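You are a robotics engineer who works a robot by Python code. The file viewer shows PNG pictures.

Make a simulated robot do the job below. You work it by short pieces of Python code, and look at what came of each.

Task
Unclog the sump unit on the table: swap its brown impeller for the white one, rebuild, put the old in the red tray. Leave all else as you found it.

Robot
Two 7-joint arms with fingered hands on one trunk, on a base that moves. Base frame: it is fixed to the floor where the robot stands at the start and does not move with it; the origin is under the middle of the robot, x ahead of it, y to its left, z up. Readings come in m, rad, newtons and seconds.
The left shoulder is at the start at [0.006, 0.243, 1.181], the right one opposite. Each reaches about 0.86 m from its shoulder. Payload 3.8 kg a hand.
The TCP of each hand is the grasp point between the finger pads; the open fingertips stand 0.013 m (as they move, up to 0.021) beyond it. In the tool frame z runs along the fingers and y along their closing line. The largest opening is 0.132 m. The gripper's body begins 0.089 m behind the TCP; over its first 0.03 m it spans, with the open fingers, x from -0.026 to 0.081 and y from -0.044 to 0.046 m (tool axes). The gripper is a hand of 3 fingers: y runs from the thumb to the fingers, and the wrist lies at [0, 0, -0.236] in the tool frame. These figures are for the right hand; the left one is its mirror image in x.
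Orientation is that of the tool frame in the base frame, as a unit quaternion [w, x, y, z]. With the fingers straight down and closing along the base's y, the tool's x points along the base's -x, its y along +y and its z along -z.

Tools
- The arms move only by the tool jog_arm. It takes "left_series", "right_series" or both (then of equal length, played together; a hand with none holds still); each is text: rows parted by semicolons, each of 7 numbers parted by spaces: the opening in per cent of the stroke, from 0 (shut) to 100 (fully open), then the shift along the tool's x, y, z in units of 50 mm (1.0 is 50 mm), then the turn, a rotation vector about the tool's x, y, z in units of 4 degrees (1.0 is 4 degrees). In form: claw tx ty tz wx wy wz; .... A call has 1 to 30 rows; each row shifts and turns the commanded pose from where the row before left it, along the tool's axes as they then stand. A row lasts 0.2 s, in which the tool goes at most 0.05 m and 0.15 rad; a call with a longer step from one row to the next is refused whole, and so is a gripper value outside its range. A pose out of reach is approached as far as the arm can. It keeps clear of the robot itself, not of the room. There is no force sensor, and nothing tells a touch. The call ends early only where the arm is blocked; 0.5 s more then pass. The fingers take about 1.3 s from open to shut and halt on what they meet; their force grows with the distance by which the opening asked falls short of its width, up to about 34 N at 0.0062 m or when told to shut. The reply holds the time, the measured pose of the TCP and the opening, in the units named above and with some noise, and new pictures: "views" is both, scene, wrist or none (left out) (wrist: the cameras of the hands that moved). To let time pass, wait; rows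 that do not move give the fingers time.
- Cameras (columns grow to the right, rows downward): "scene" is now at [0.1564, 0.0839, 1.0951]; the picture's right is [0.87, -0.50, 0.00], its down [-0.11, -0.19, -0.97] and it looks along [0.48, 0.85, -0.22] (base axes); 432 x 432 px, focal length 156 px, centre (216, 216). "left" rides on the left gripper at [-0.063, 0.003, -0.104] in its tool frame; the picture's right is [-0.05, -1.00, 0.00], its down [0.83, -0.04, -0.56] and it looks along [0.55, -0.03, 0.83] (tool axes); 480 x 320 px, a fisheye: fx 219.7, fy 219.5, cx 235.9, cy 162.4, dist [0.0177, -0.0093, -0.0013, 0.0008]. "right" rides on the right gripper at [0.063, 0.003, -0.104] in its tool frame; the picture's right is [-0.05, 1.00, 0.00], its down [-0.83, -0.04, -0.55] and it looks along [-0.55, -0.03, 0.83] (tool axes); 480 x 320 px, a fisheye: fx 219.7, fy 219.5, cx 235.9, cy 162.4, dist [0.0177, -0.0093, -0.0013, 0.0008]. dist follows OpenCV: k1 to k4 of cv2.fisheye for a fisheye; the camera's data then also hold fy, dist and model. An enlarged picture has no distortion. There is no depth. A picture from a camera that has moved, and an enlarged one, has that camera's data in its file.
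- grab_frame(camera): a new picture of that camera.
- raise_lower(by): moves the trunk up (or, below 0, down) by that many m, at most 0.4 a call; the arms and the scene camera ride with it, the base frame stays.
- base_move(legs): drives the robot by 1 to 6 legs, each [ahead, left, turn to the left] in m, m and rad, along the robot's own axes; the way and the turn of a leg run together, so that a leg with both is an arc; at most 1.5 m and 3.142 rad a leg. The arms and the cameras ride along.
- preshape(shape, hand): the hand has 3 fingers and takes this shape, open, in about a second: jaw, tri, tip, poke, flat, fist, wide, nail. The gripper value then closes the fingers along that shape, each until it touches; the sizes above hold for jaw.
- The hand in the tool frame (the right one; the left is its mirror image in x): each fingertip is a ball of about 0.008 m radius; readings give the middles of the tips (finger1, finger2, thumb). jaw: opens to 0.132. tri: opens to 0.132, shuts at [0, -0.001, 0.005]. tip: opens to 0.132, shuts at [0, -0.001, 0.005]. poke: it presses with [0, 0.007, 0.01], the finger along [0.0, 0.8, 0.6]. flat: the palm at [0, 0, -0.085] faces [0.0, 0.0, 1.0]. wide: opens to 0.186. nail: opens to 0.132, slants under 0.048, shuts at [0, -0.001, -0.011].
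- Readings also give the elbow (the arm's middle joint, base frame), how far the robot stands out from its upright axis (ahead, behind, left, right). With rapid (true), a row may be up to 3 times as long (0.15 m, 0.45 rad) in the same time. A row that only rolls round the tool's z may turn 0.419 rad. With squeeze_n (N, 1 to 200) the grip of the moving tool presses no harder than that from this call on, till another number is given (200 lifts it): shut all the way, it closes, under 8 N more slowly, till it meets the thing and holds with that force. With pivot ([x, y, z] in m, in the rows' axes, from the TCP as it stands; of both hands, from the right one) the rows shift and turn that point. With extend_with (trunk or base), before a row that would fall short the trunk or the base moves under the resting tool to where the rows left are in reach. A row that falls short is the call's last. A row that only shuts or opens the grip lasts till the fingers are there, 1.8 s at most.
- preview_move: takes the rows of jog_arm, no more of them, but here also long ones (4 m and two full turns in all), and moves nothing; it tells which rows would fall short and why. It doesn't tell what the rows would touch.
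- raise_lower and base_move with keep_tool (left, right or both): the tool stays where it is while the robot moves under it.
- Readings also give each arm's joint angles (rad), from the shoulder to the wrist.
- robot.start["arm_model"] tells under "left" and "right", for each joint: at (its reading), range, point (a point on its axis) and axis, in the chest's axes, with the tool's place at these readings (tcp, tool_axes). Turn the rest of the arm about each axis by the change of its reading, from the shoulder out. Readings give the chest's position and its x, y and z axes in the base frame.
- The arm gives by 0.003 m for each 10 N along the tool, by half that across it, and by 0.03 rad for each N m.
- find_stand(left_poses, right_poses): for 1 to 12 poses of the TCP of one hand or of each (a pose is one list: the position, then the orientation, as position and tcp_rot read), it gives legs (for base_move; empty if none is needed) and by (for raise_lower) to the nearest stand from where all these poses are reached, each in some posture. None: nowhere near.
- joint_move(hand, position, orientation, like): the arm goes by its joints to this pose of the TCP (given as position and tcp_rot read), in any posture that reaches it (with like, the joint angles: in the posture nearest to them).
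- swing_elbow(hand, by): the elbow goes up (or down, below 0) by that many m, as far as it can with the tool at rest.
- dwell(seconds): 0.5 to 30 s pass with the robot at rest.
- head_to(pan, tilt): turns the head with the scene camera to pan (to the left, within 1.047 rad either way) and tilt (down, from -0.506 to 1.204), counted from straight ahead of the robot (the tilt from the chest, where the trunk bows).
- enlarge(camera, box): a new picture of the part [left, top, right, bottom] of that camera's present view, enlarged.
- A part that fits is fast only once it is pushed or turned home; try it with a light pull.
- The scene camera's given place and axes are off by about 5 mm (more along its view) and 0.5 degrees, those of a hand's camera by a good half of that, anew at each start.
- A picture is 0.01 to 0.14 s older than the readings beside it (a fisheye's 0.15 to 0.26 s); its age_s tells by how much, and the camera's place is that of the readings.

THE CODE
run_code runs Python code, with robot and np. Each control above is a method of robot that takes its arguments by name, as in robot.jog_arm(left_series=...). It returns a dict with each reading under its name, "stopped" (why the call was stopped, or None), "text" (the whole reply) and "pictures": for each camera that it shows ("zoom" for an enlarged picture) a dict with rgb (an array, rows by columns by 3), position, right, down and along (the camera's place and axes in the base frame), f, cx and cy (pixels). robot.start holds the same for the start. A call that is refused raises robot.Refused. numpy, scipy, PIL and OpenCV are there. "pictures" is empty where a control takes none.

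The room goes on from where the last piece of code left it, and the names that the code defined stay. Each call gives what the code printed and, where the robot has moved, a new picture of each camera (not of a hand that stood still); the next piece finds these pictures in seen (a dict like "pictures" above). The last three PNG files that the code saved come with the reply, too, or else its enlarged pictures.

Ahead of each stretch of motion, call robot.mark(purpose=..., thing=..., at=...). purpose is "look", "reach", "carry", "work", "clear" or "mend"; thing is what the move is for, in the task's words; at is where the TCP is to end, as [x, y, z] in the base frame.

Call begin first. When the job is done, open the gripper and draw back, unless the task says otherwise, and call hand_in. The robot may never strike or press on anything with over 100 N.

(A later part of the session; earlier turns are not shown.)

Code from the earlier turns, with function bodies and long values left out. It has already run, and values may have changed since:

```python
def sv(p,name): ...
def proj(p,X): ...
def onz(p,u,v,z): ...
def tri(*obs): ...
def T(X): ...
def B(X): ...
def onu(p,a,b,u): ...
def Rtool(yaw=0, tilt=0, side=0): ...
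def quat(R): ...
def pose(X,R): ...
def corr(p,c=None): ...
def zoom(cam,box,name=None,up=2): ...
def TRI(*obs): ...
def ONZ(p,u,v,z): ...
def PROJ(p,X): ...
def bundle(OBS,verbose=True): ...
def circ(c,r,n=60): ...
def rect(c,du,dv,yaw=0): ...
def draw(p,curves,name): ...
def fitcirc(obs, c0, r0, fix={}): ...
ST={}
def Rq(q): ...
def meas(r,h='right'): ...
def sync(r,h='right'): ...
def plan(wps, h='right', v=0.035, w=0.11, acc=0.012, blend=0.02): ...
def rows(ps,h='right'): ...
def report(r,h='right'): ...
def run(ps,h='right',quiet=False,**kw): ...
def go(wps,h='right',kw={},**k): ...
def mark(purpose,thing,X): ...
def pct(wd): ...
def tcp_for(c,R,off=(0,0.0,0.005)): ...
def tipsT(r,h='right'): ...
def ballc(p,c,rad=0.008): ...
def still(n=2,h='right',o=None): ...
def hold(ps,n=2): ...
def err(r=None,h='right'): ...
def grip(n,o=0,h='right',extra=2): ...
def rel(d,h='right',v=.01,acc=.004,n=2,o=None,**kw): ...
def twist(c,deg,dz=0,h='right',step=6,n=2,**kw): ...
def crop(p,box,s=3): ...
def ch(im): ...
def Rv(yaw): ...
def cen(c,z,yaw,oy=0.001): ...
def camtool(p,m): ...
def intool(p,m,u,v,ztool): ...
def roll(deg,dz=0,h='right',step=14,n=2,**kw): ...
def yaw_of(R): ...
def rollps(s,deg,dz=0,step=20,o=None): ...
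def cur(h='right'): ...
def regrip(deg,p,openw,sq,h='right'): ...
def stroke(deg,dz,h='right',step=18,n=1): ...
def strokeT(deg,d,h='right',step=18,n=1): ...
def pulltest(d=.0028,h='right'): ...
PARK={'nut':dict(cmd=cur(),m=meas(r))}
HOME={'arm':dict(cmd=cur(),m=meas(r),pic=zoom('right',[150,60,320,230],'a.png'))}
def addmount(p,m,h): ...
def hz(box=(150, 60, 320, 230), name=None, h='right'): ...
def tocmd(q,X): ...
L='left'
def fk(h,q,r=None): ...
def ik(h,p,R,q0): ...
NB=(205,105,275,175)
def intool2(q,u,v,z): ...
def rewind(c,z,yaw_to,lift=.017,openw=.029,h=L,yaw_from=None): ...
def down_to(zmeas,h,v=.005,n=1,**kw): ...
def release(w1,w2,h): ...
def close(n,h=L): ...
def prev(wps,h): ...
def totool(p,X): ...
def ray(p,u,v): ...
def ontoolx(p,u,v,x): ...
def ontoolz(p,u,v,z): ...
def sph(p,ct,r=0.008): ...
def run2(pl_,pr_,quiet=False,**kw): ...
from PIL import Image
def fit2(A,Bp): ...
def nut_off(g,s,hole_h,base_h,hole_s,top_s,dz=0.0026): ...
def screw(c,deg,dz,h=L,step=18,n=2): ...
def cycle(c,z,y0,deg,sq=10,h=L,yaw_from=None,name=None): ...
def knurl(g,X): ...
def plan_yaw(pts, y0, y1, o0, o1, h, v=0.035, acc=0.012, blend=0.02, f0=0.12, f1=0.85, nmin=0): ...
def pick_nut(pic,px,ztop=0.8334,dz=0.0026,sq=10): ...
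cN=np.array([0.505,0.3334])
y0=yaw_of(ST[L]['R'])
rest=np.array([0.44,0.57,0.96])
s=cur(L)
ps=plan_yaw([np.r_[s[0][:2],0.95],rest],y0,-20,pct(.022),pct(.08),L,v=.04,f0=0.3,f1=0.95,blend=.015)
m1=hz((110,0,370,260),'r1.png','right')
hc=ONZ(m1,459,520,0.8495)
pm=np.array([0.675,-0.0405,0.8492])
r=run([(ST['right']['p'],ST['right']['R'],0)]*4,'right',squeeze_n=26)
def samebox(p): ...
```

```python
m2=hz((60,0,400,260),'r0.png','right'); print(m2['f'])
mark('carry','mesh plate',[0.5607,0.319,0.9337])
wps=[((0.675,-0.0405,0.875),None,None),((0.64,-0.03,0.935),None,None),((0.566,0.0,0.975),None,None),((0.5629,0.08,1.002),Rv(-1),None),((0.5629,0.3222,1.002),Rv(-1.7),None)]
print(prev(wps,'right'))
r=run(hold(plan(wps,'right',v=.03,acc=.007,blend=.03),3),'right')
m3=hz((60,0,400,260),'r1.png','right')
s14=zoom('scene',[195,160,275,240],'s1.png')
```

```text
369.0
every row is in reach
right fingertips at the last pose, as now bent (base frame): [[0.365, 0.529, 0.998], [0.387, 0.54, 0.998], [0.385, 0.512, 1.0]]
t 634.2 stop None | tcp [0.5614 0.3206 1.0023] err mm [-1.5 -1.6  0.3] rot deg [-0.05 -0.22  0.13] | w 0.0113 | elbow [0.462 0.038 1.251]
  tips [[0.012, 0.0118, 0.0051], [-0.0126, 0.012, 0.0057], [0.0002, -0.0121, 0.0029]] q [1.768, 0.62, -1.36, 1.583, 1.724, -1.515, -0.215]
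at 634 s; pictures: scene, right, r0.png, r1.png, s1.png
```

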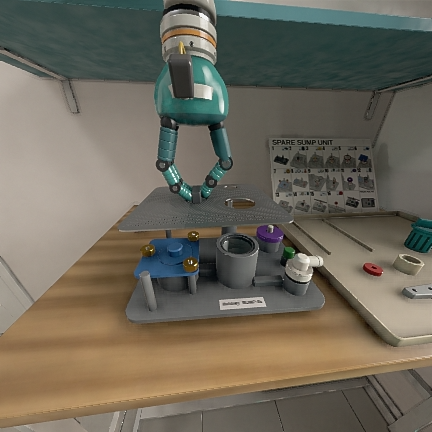

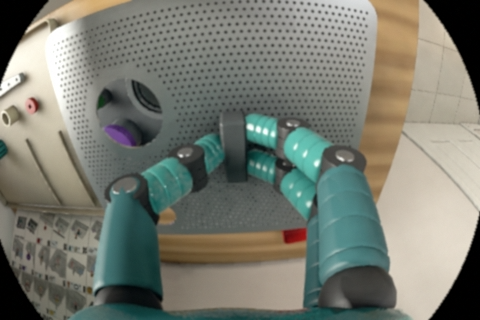

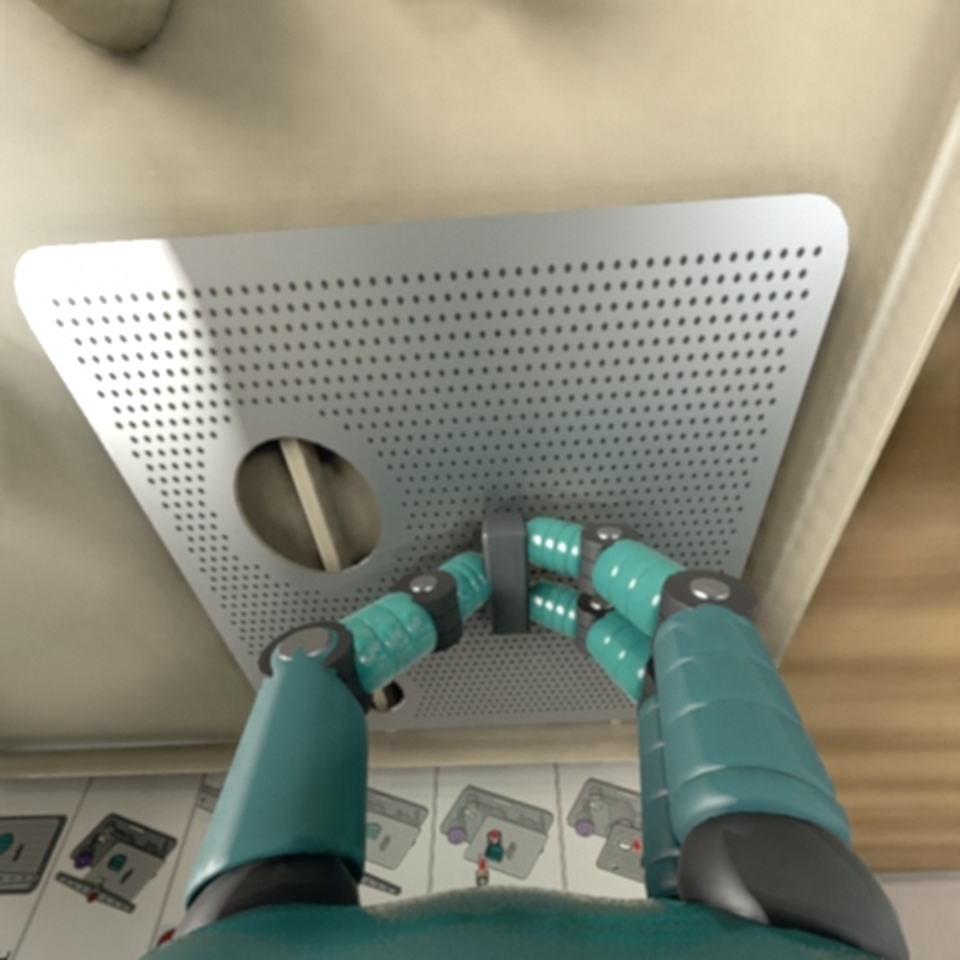

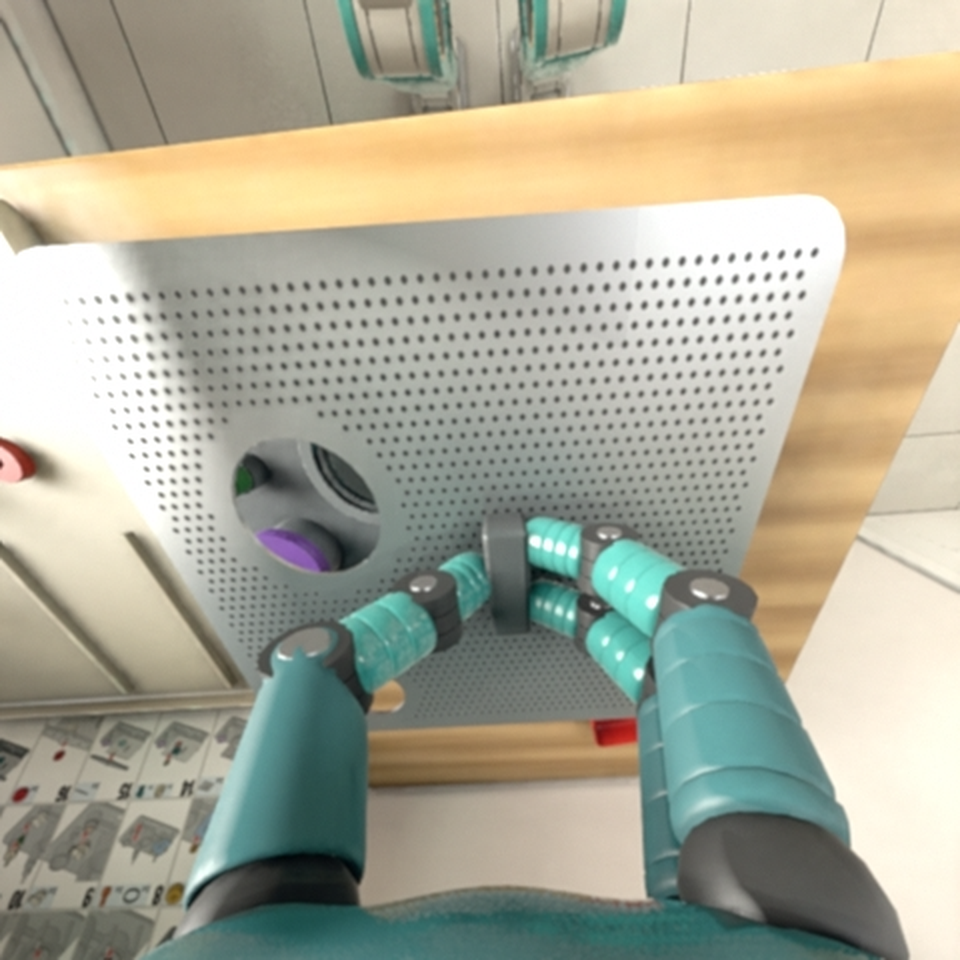

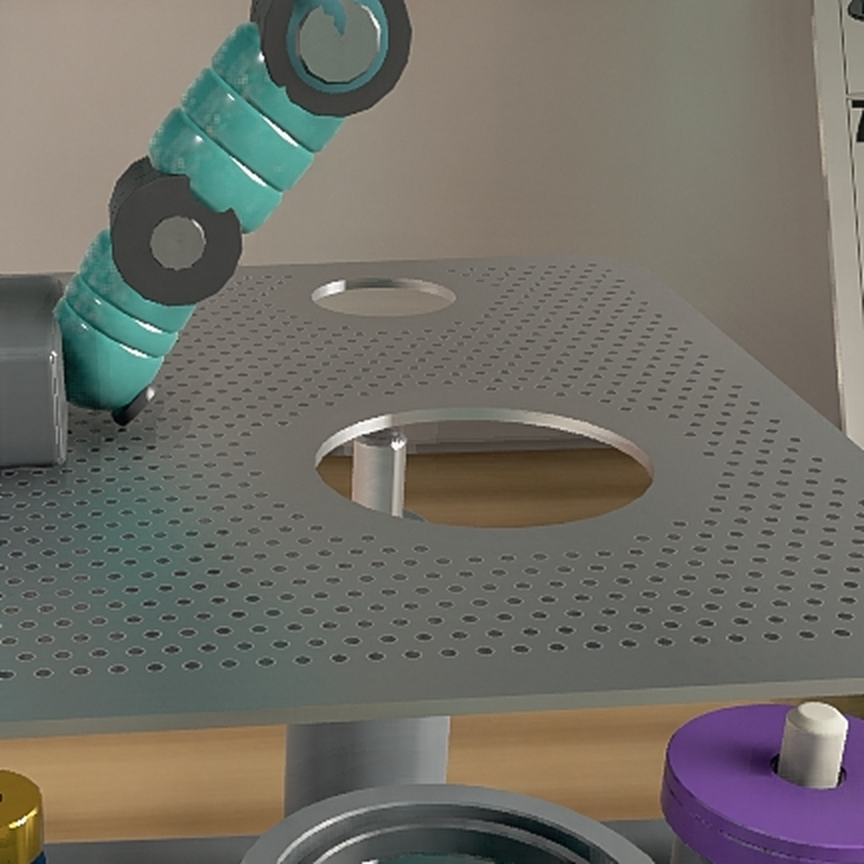

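```python
hw_=HOME['mesh']['wide']
def platepose(p,holepts,dots):
    z=p['m'][0][2]-0.0157
    c=fitcirc([(p,holepts)],[p['m'][0][0]-.024,p['m'][0][1]-.065,z],.0235,{2:z})
    D=[ONZ(p,*q,z) for q in dots]; d=D[1]-D[0]
    return c, totool(p,c[0][:3]).round(4), D, np.degrees(np.arctan2(d[1],d[0]))-90
print(platepose(hw_,[(232,495),(285,449),(376,530),(325,582),(345,470),(255,550)],[(133,307),(815,254)]))
print(platepose(m3,[(234,485),(285,437),(381,520),(328,572),(347,460),(258,541)],[(131,297),(814,253)]))
print('tower hole',fitcirc([(s14,[(312,297),(384,278),(456,296),(384,316),(340,283),(430,310)])],[.6245,.2524,.9866],.0128,{2:.9866}))
r=rel([0,0,-0.029],'right',v=.008,acc=.004,n=3)
m4=hz((60,0,400,260),'r1.png','right')
s15=zoom('scene',[205,178,255,228],'s1.png')
m5=hz((135,175,215,255),'r2.png','right')
```

```text
((array([0.5365, 0.2533, 0.918 , 0.0232]), 1.1), array([ 0.0222, -0.0664,  0.0157]), [array([0.4783, 0.2311, 0.918 ]), array([0.4826, 0.3998, 0.918 ])], np.float64(-1.464429541901211))
((array([0.5385, 0.2553, 0.9866, 0.0237]), 0.6), array([ 0.0211, -0.0658,  0.0157]), [array([0.4798, 0.2317, 0.9866]), array([0.4854, 0.4015, 0.9866])], np.float64(-1.889746904958642))
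tower hole (array([0.637 , 0.2504, 0.9866, 0.0139]), 1.4)
t 635.9 stop None | tcp [0.5623 0.3216 0.972 ] err mm [-0.6 -0.6 -1. ] rot deg [-0.05 -0.22  0.13] | w 0.0113 | elbow [0.461 0.041 1.234]
  tips [[0.012, 0.0118, 0.0051], [-0.0126, 0.012, 0.0057], [0.0002, -0.0121, 0.0029]] q [1.723, 0.604, -1.382, 1.588, 1.677, -1.478, -0.208]
at 636 s; pictures: scene, right, r1.png, s1.png, r2.png
```

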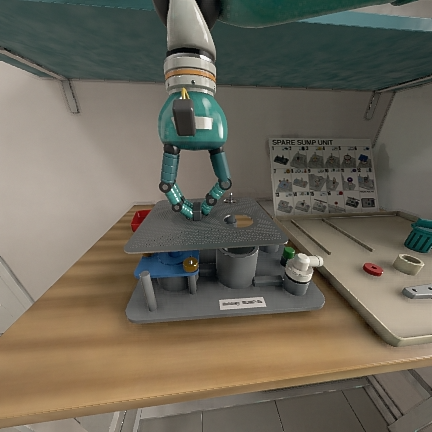

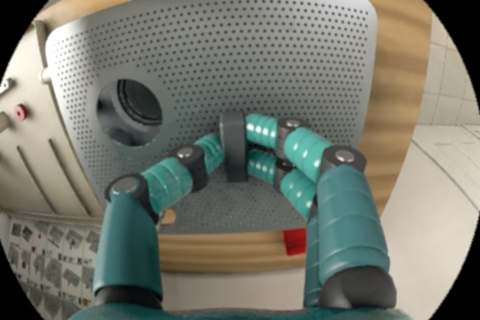

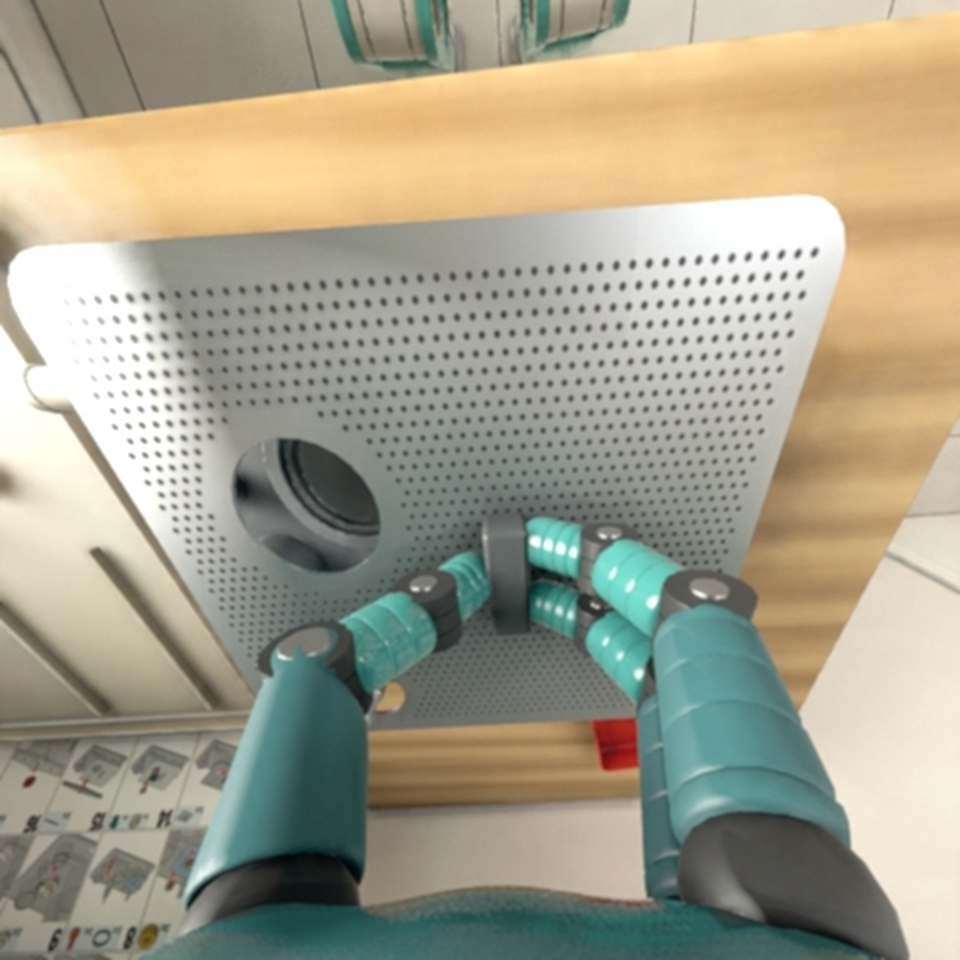

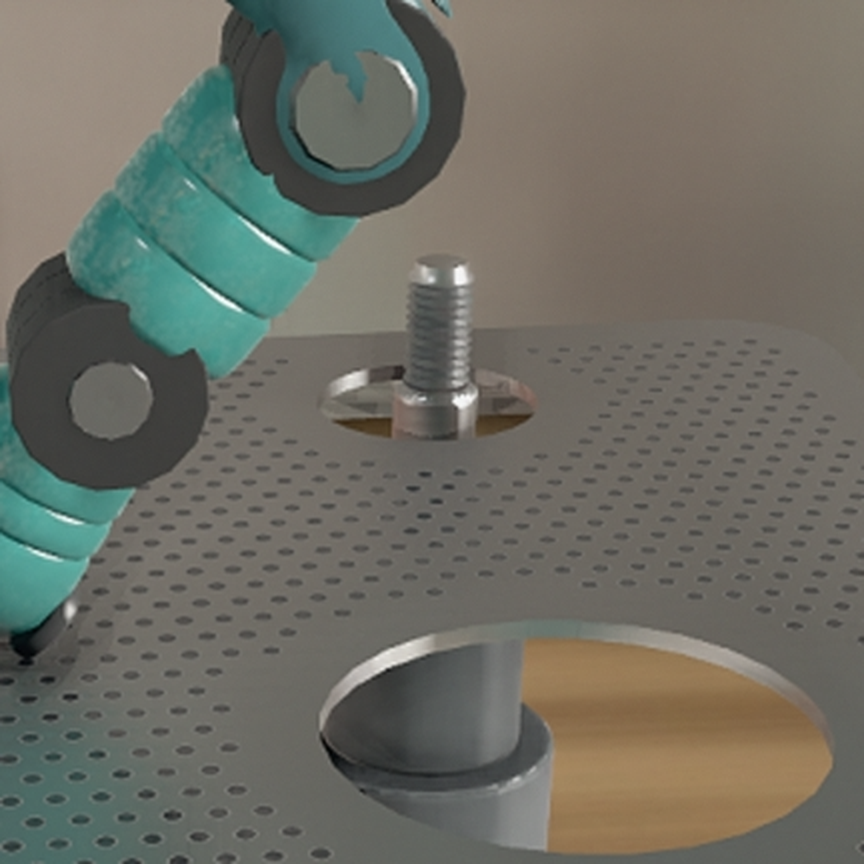

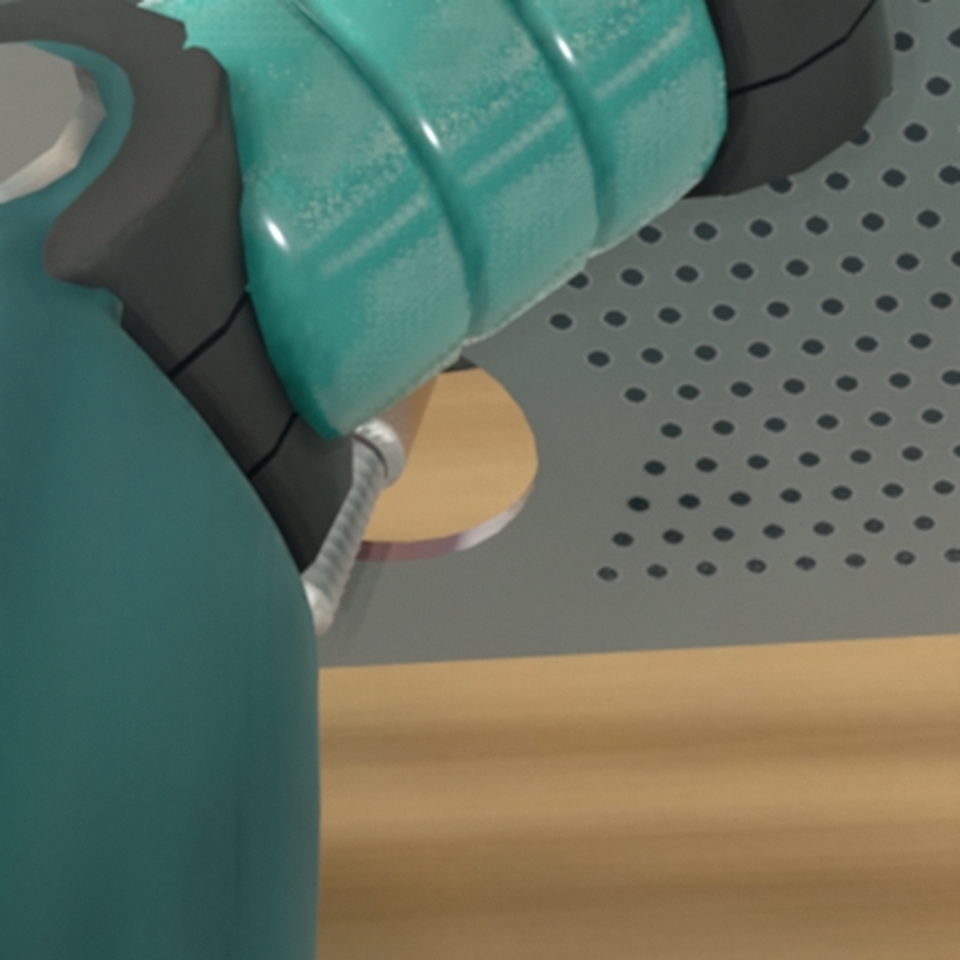

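```python
hc=fitcirc([(s15,[(318,404),(538,403),(428,440),(375,370),(490,371),(350,430),(510,428)]),(m5,[(538,462),(470,360),(400,560),(507,524),(522,410)])],[.6245,.2524,.957],.013); print('hole',hc)
print('spindle shoulder',TRI((s15,437,386),(m5,372,450)),'top',TRI((s15,441,262),(m5,310,615)),ONZ(s15,441,262,.978))
big=fitcirc([(s15,[(320,735),(560,620),(834,752),(600,853),(420,640),(740,655),(400,815),(770,825)]),(m4,[(234,485),(285,437),(381,520),(328,572),(347,460),(258,541)])],[.538,.255,.957],.0235); print('big',big)
draw(s15,[circ(hc[0][:3],hc[0][3]),circ(big[0][:3],big[0][3])],'s2.png')
```

```text
hole (array([0.6235, 0.2548, 0.9612, 0.0141]), 4.8)
spindle shoulder (array([0.6266, 0.2537, 0.9605]), [0.0022, 0.0022]) top (array([0.6265, 0.254 , 0.976 ]), [0.0023, 0.0023]) [0.6245 0.2525 0.978 ]
big (array([0.5387, 0.2558, 0.9595, 0.0236]), 4.1)
at 636 s; pictures: s2.png
```

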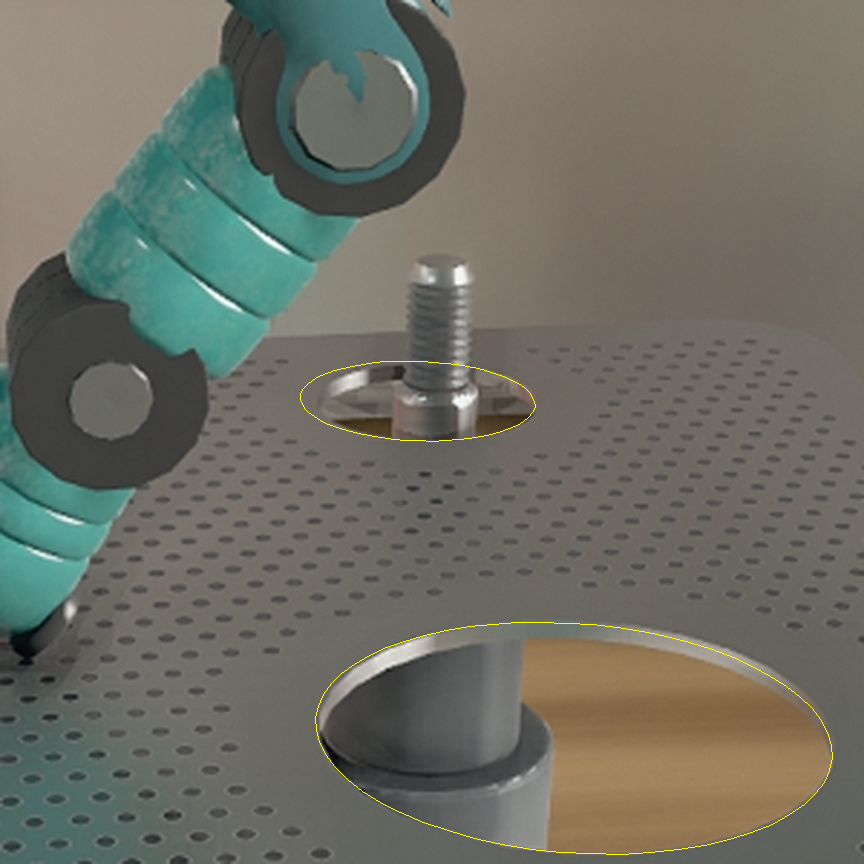

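```python
r=rel([-0.0007,-0.0009,-0.0235],'right',v=.007,acc=.004,n=3)
s16=zoom('scene',[205,195,255,245],'s1.png')
m6=hz((135,175,215,255),'r2.png','right')
m7=hz((60,0,400,260),'r1.png','right')
```

```text
t 637.6 stop None | tcp [0.5608 0.3196 0.9506] err mm [-1.4 -1.7  1.1] rot deg [-0.05 -0.22  0.13] | w 0.0113 | elbow [0.463 0.037 1.22 ]
  tips [[0.012, 0.0118, 0.0051], [-0.0126, 0.012, 0.0057], [0.0002, -0.0121, 0.0029]] q [1.686, 0.593, -1.401, 1.593, 1.639, -1.449, -0.201]
at 638 s; pictures: scene, right, s1.png, r2.png, r1.png
```

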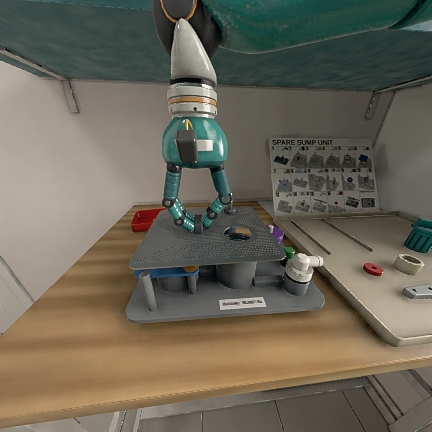

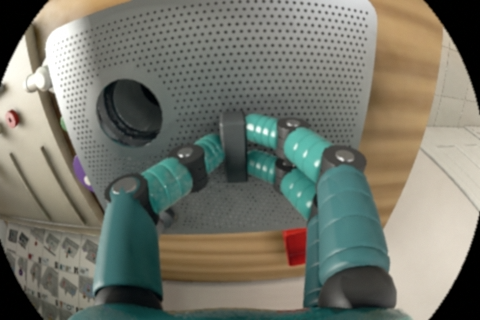

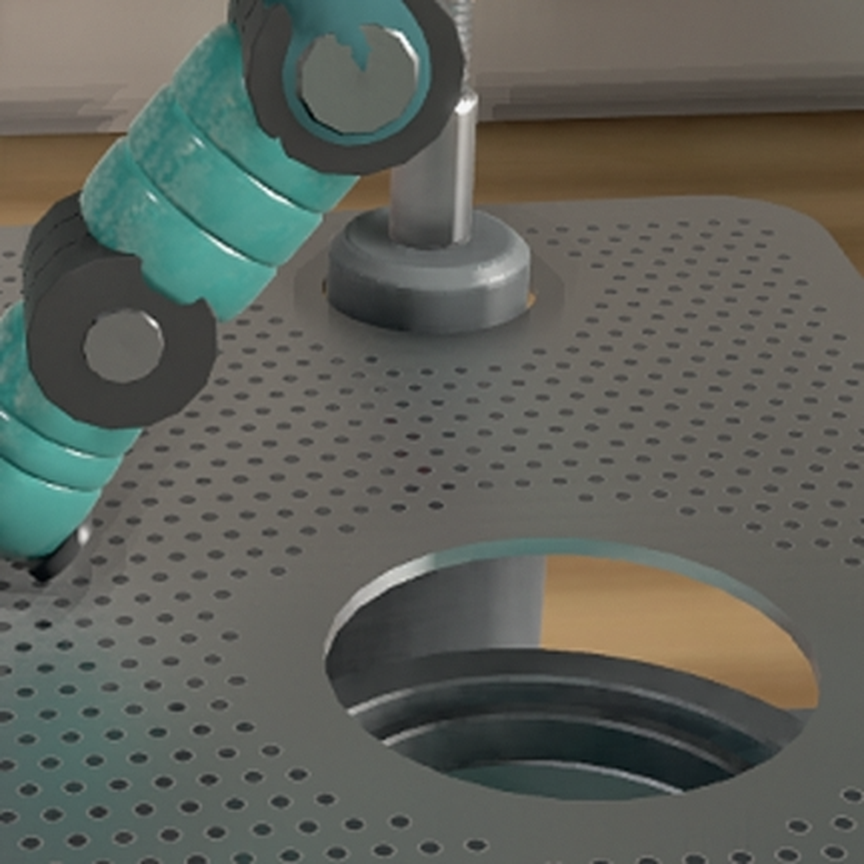

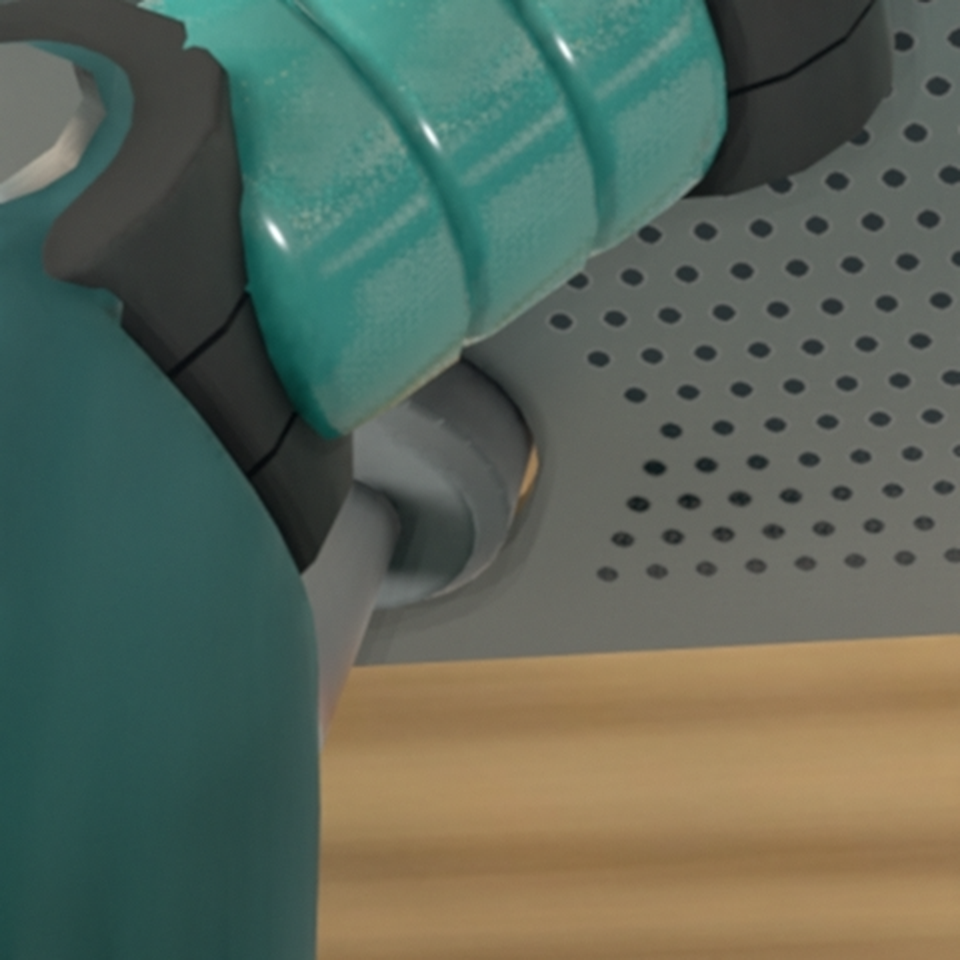

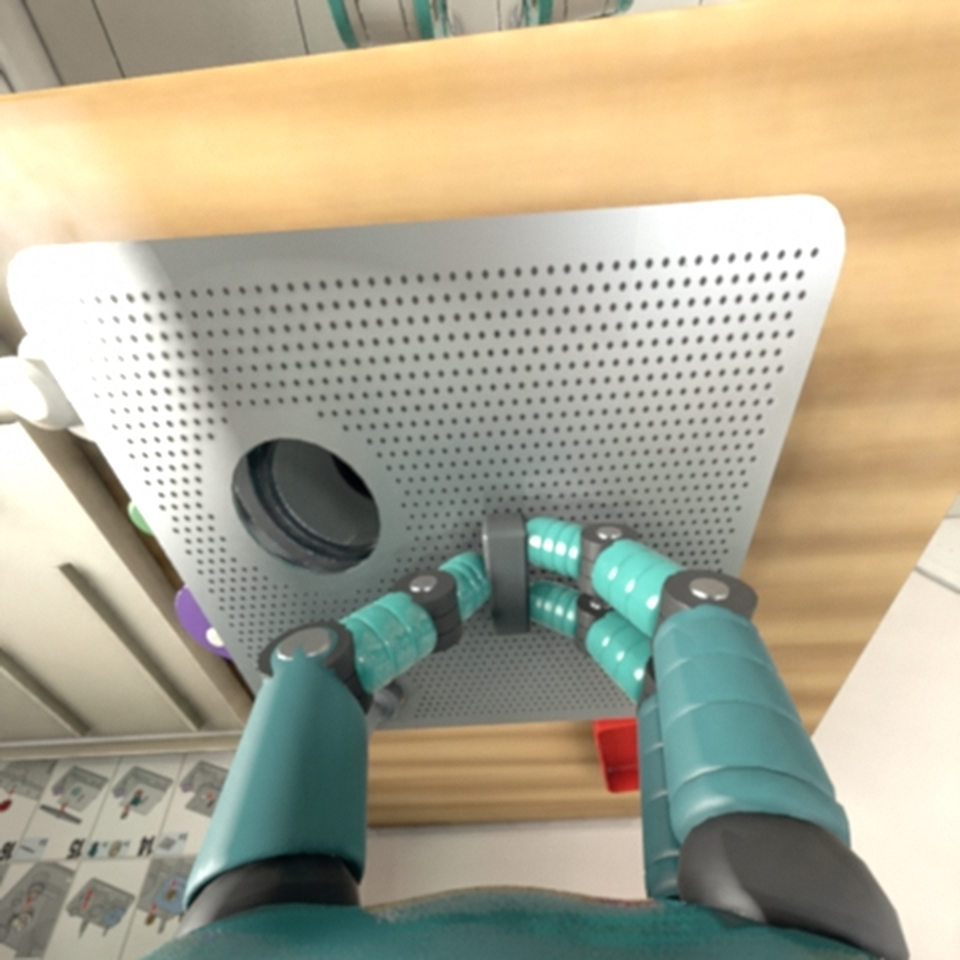

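```python
p=ST['right']['p'].copy(); p[2]=0.9310
r=run(hold(plan([(p,None,None)],'right',v=.005,acc=.003),3),'right')
s17=zoom('scene',[205,205,265,265],'s1.png')
m8=hz((60,0,400,260),'r1.png','right')
m9=hz((85,65,175,155),'r2.png','right')
```

```text
t 639.3 stop None | tcp [0.5607 0.3197 0.9326] err mm [-1.5 -1.6  1.6] rot deg [ 0.06 -0.25  0.13] | w 0.0114 | elbow [0.466 0.039 1.214]
  tips [[0.012, 0.0118, 0.0051], [-0.0126, 0.012, 0.0057], [0.0002, -0.0121, 0.0029]] q [1.669, 0.585, -1.431, 1.59, 1.623, -1.414, -0.201]
at 639 s; pictures: scene, right, s1.png, r1.png, r2.png
```

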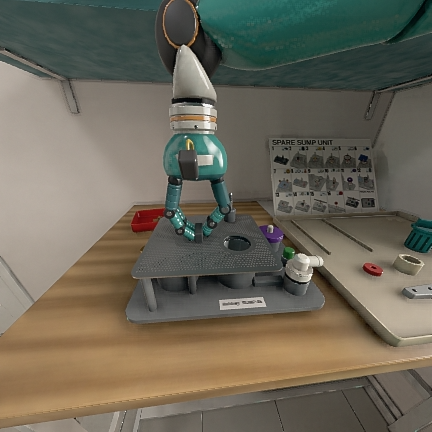

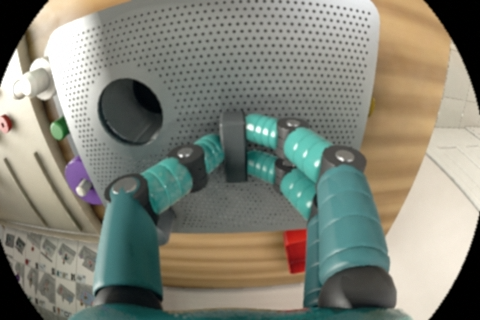

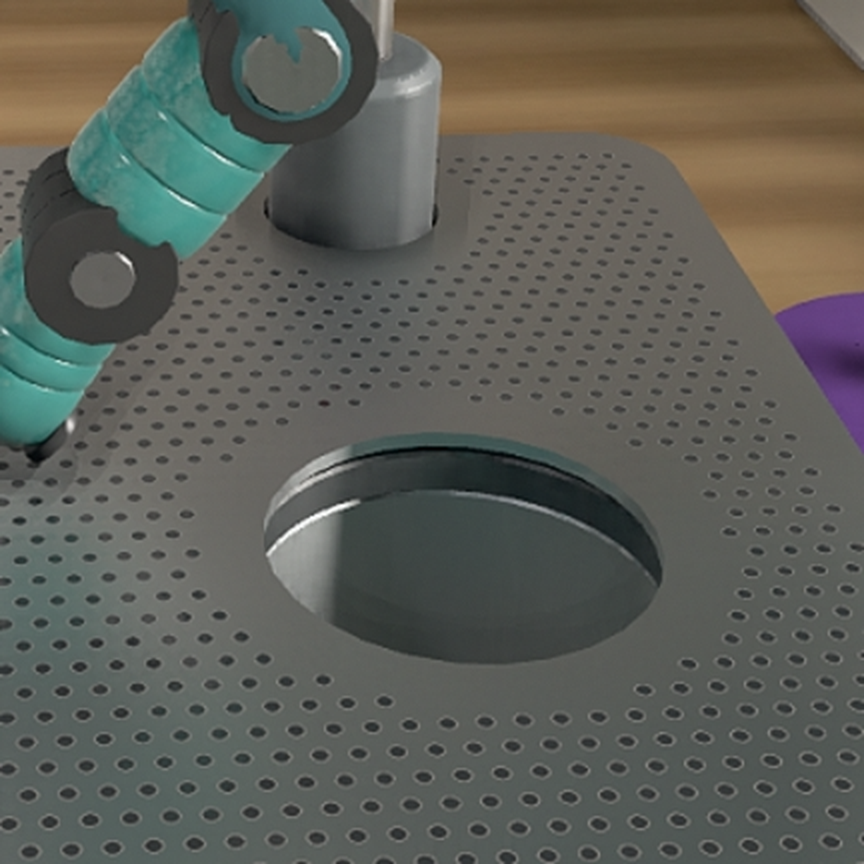

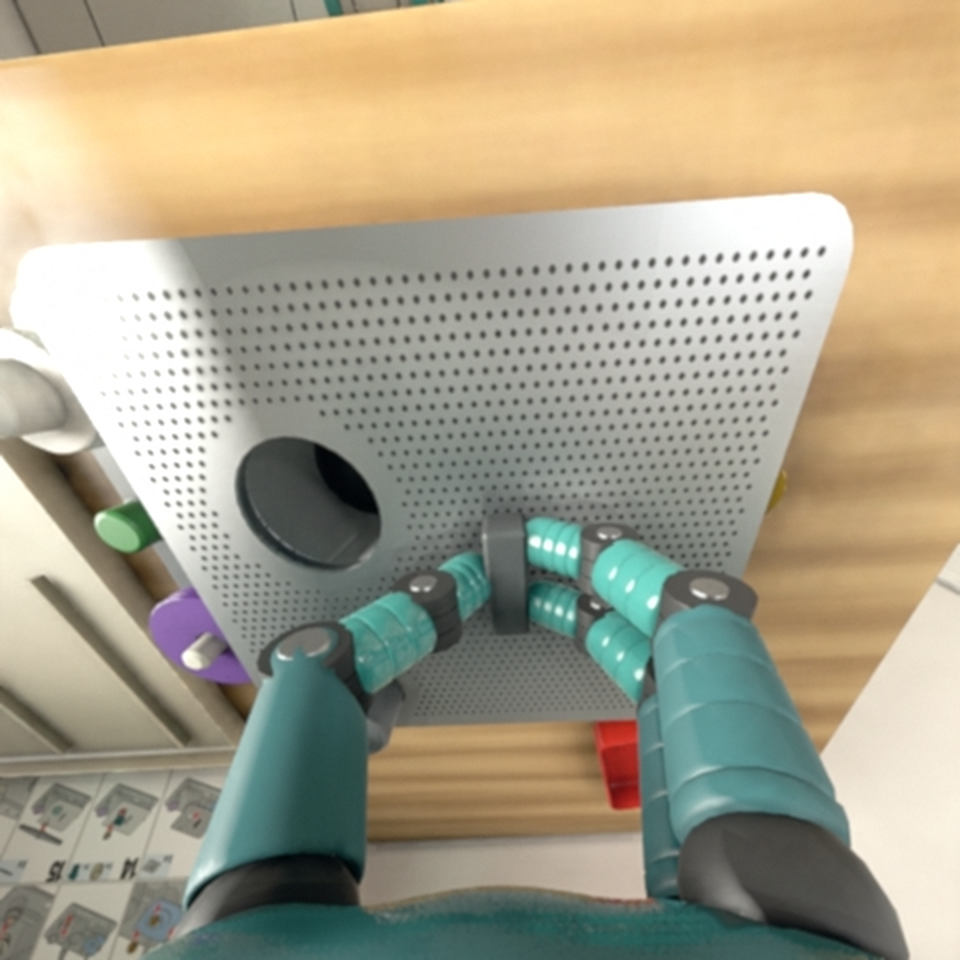

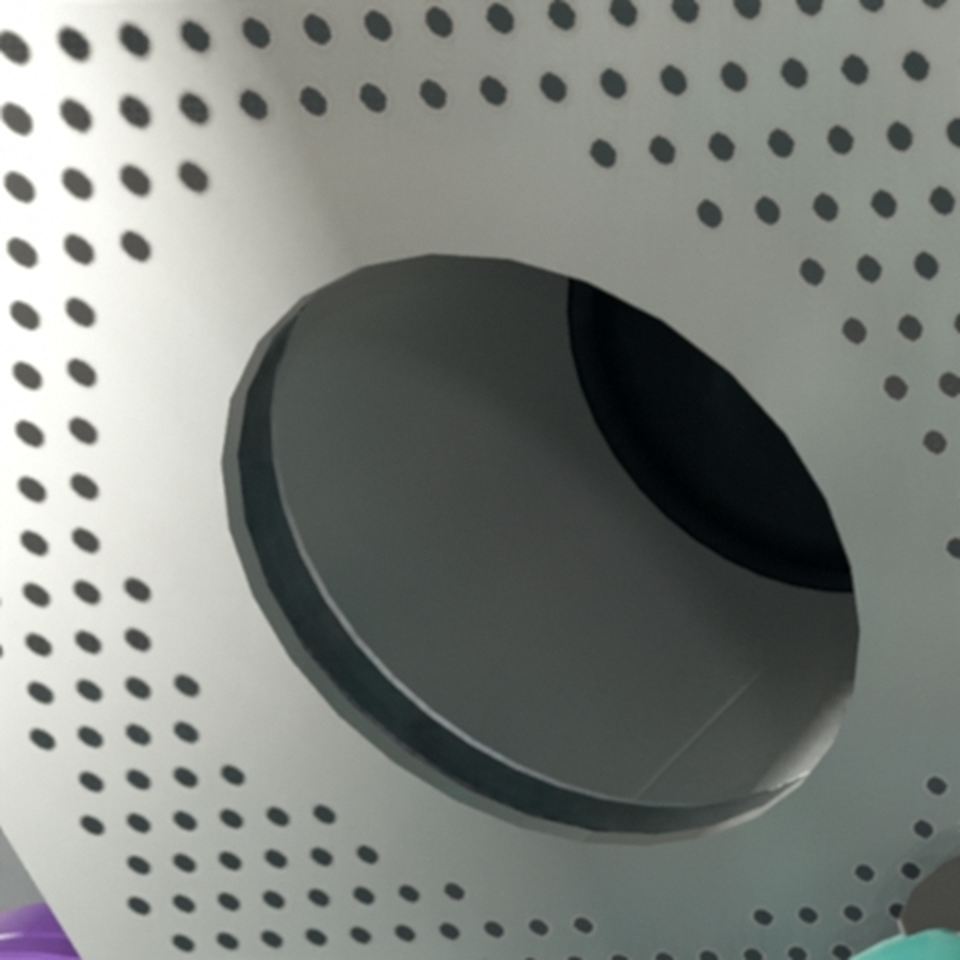

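```python
sA=zoom('scene',[255,215,335,295],'s2.png'); mA=hz((0,40,110,220),'r2.png','right')
pT=PARK['teal']['cmd'][0]; print(pT,PARK['teal']['m'][0],yaw_of(PARK['teal']['cmd'][1]),HOME['teal']['cmd'][0],HOME['teal']['m'][0],HOME['teal_free']['cmd'][0],HOME['teal_free']['m'][0])
mark('reach','teal plug',[pT[0],pT[1],0.902])
s=cur('right'); run([(s[0]+[0,0,.0008],s[1],pct(.017)),(s[0]+[0,0,.001],s[1],pct(.024))],'right',quiet=True)
wps=[((0.558,0.32,0.965),None,pct(.026)),((0.545,0.24,0.97),Rv(3),None),((0.55,0.10,0.968),Rv(15),None),((pT[0],pT[1]+.02,0.955),Rv(45),pct(.032)),((pT[0],pT[1],0.93),Rv(45),pct(.032))]
r=run(hold(plan(wps,'right',v=.045,acc=.012,blend=.03),3),'right')
t1=hz((130,20,340,230),'r1.png','right')
q=HOME['meshscene']; print(q['f'],q['rgb'].shape)
```

```text
[ 0.598  -0.232   0.8962] [ 0.5973 -0.2345  0.9021] 45.00000000000002 [0.5391 0.2568 0.9382] [0.5385 0.2544 0.9391] [0.5371 0.2566 0.9472] [0.5376 0.2561 0.9485]
t 644.8 stop None | tcp [ 0.597  -0.2347  0.9337] err mm [-1.  -2.7  3.7] rot deg [-0.15  0.2  -0.24] | w 0.0325 | elbow [ 0.304 -0.196  1.222]
  tips [[0.0117, 0.0238, 0.0049], [-0.0119, 0.0235, 0.0055], [0.0005, -0.0247, 0.0046]] q [1.295, 1.443, -1.354, 1.138, 1.785, -1.381, -2.386]
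751.4 (864, 864, 3)
at 645 s; pictures: scene, right, s2.png, r2.png, r1.png
```

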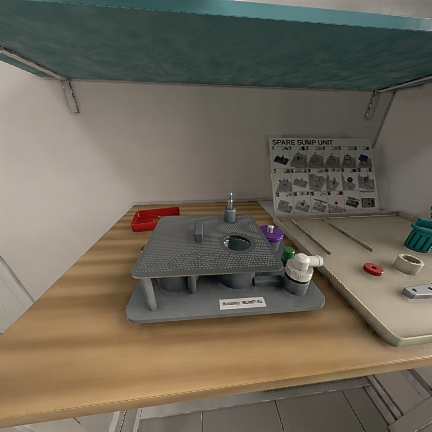

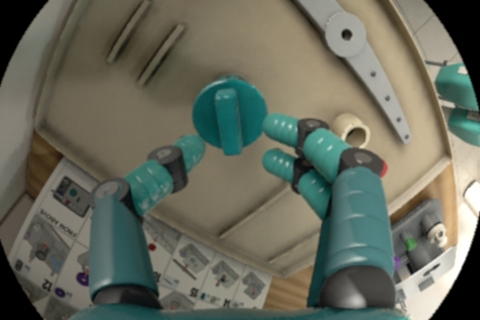

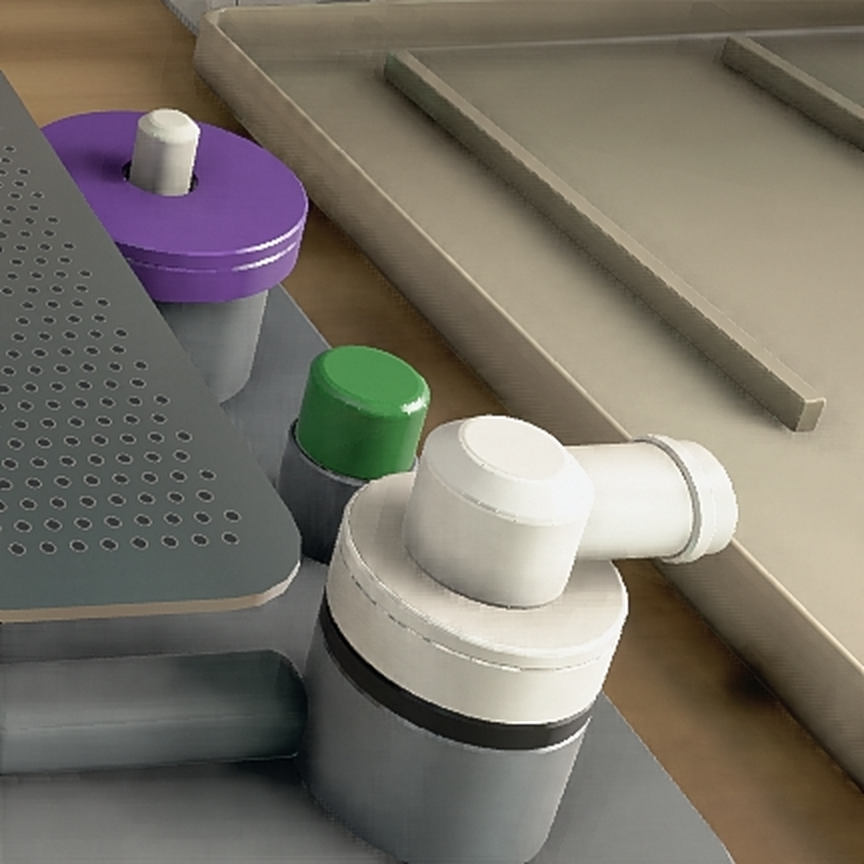

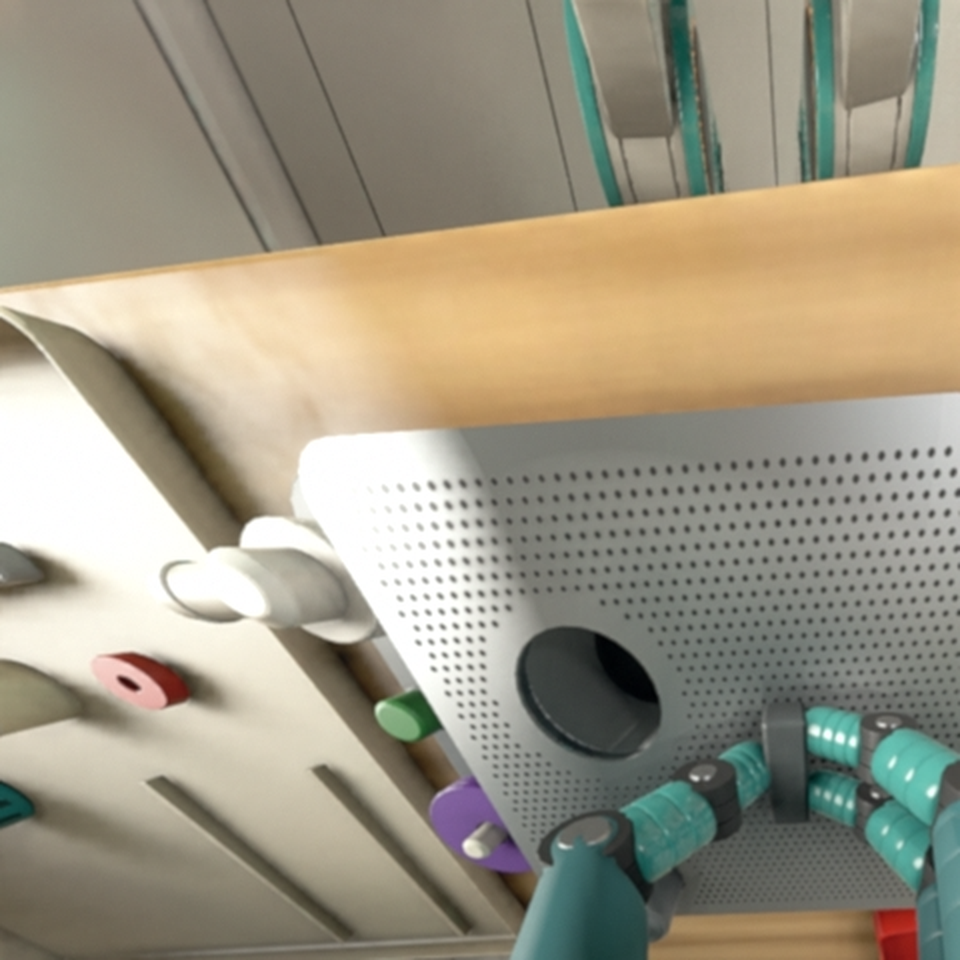

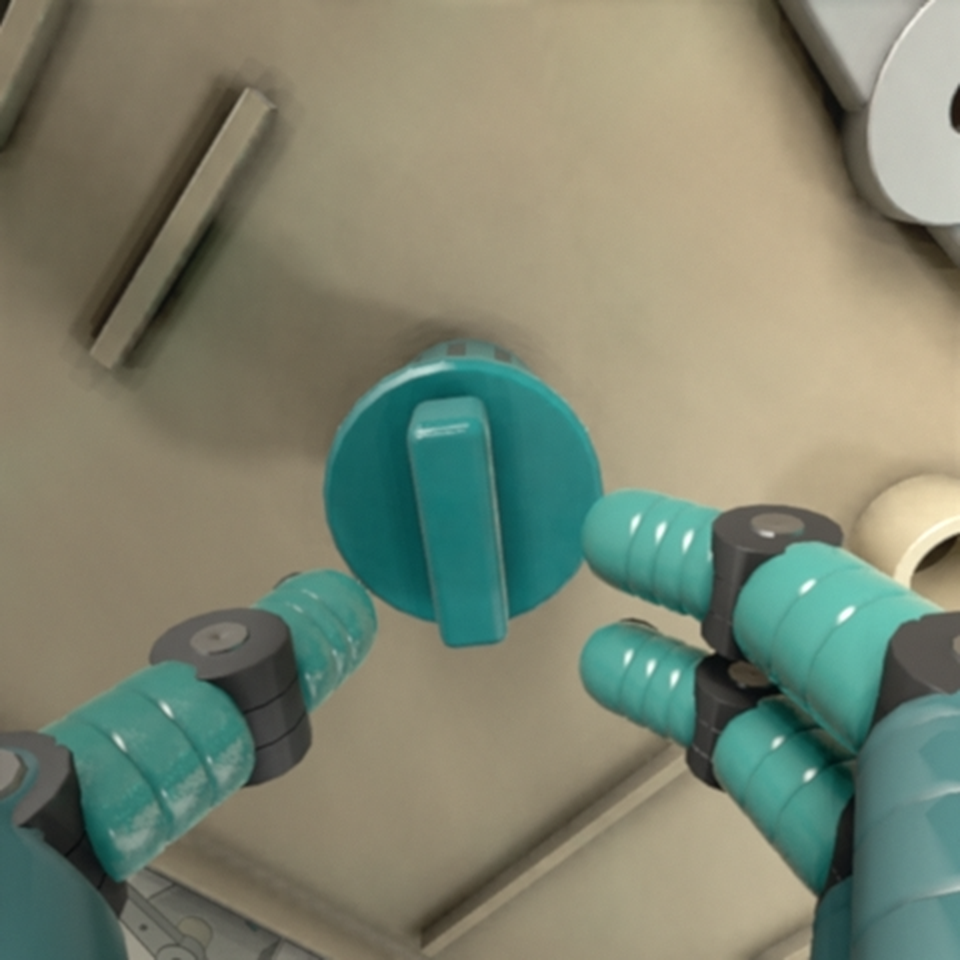

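```python
print('white top',TRI((sA,510,447),(mA,240,590)))
for z in (0.901,0.904):
    A=ONZ(t1,449,428,z);Bq=ONZ(t1,476,643,z); d=Bq-A; print(z,(A+Bq)/2,np.degrees(np.arctan2(d[1],d[0])),np.linalg.norm(d),totool(t1,(A+Bq)/2))
cap=fitcirc([(t1,[(324,490),(465,360),(603,485),(540,605),(375,600),(370,392),(570,410)])],[.597,-.234,.886],.028); print(cap)
for z in (0.883,0.887): print(fitcirc([(t1,[(324,490),(465,360),(603,485),(540,605),(375,600),(370,392),(570,410)])],[.597,-.234,.886],.028,{2:z}))
Image.fromarray(np.hstack([HOME['teal']['pic']['rgb'],PARK['teal']['pic']['rgb']])).save('cmp.png'); print(HOME['teal']['pic']['f'],PARK['teal']['pic']['f'])
```

```text
white top (array([0.4972, 0.1613, 0.9132]), [0.0001, 0.0001])
0.901 [ 0.5997 -0.2365  0.901 ] 47.44538939493365 0.044225455762762995 [-0.0008 -0.0032  0.0327]
0.904 [ 0.5987 -0.2373  0.904 ] 47.445389394933635 0.04326610856745453 [ 0.0006 -0.0031  0.0297]
(array([  8.2666,   5.6451, -23.5464,   4.5931]), 1.2)
(array([ 0.5999, -0.2371,  0.883 ,  0.0292]), 1.2)
(array([ 0.5986, -0.2381,  0.887 ,  0.0285]), 1.2)
1092.2 1092.2
at 645 s; pictures: cmp.png
```

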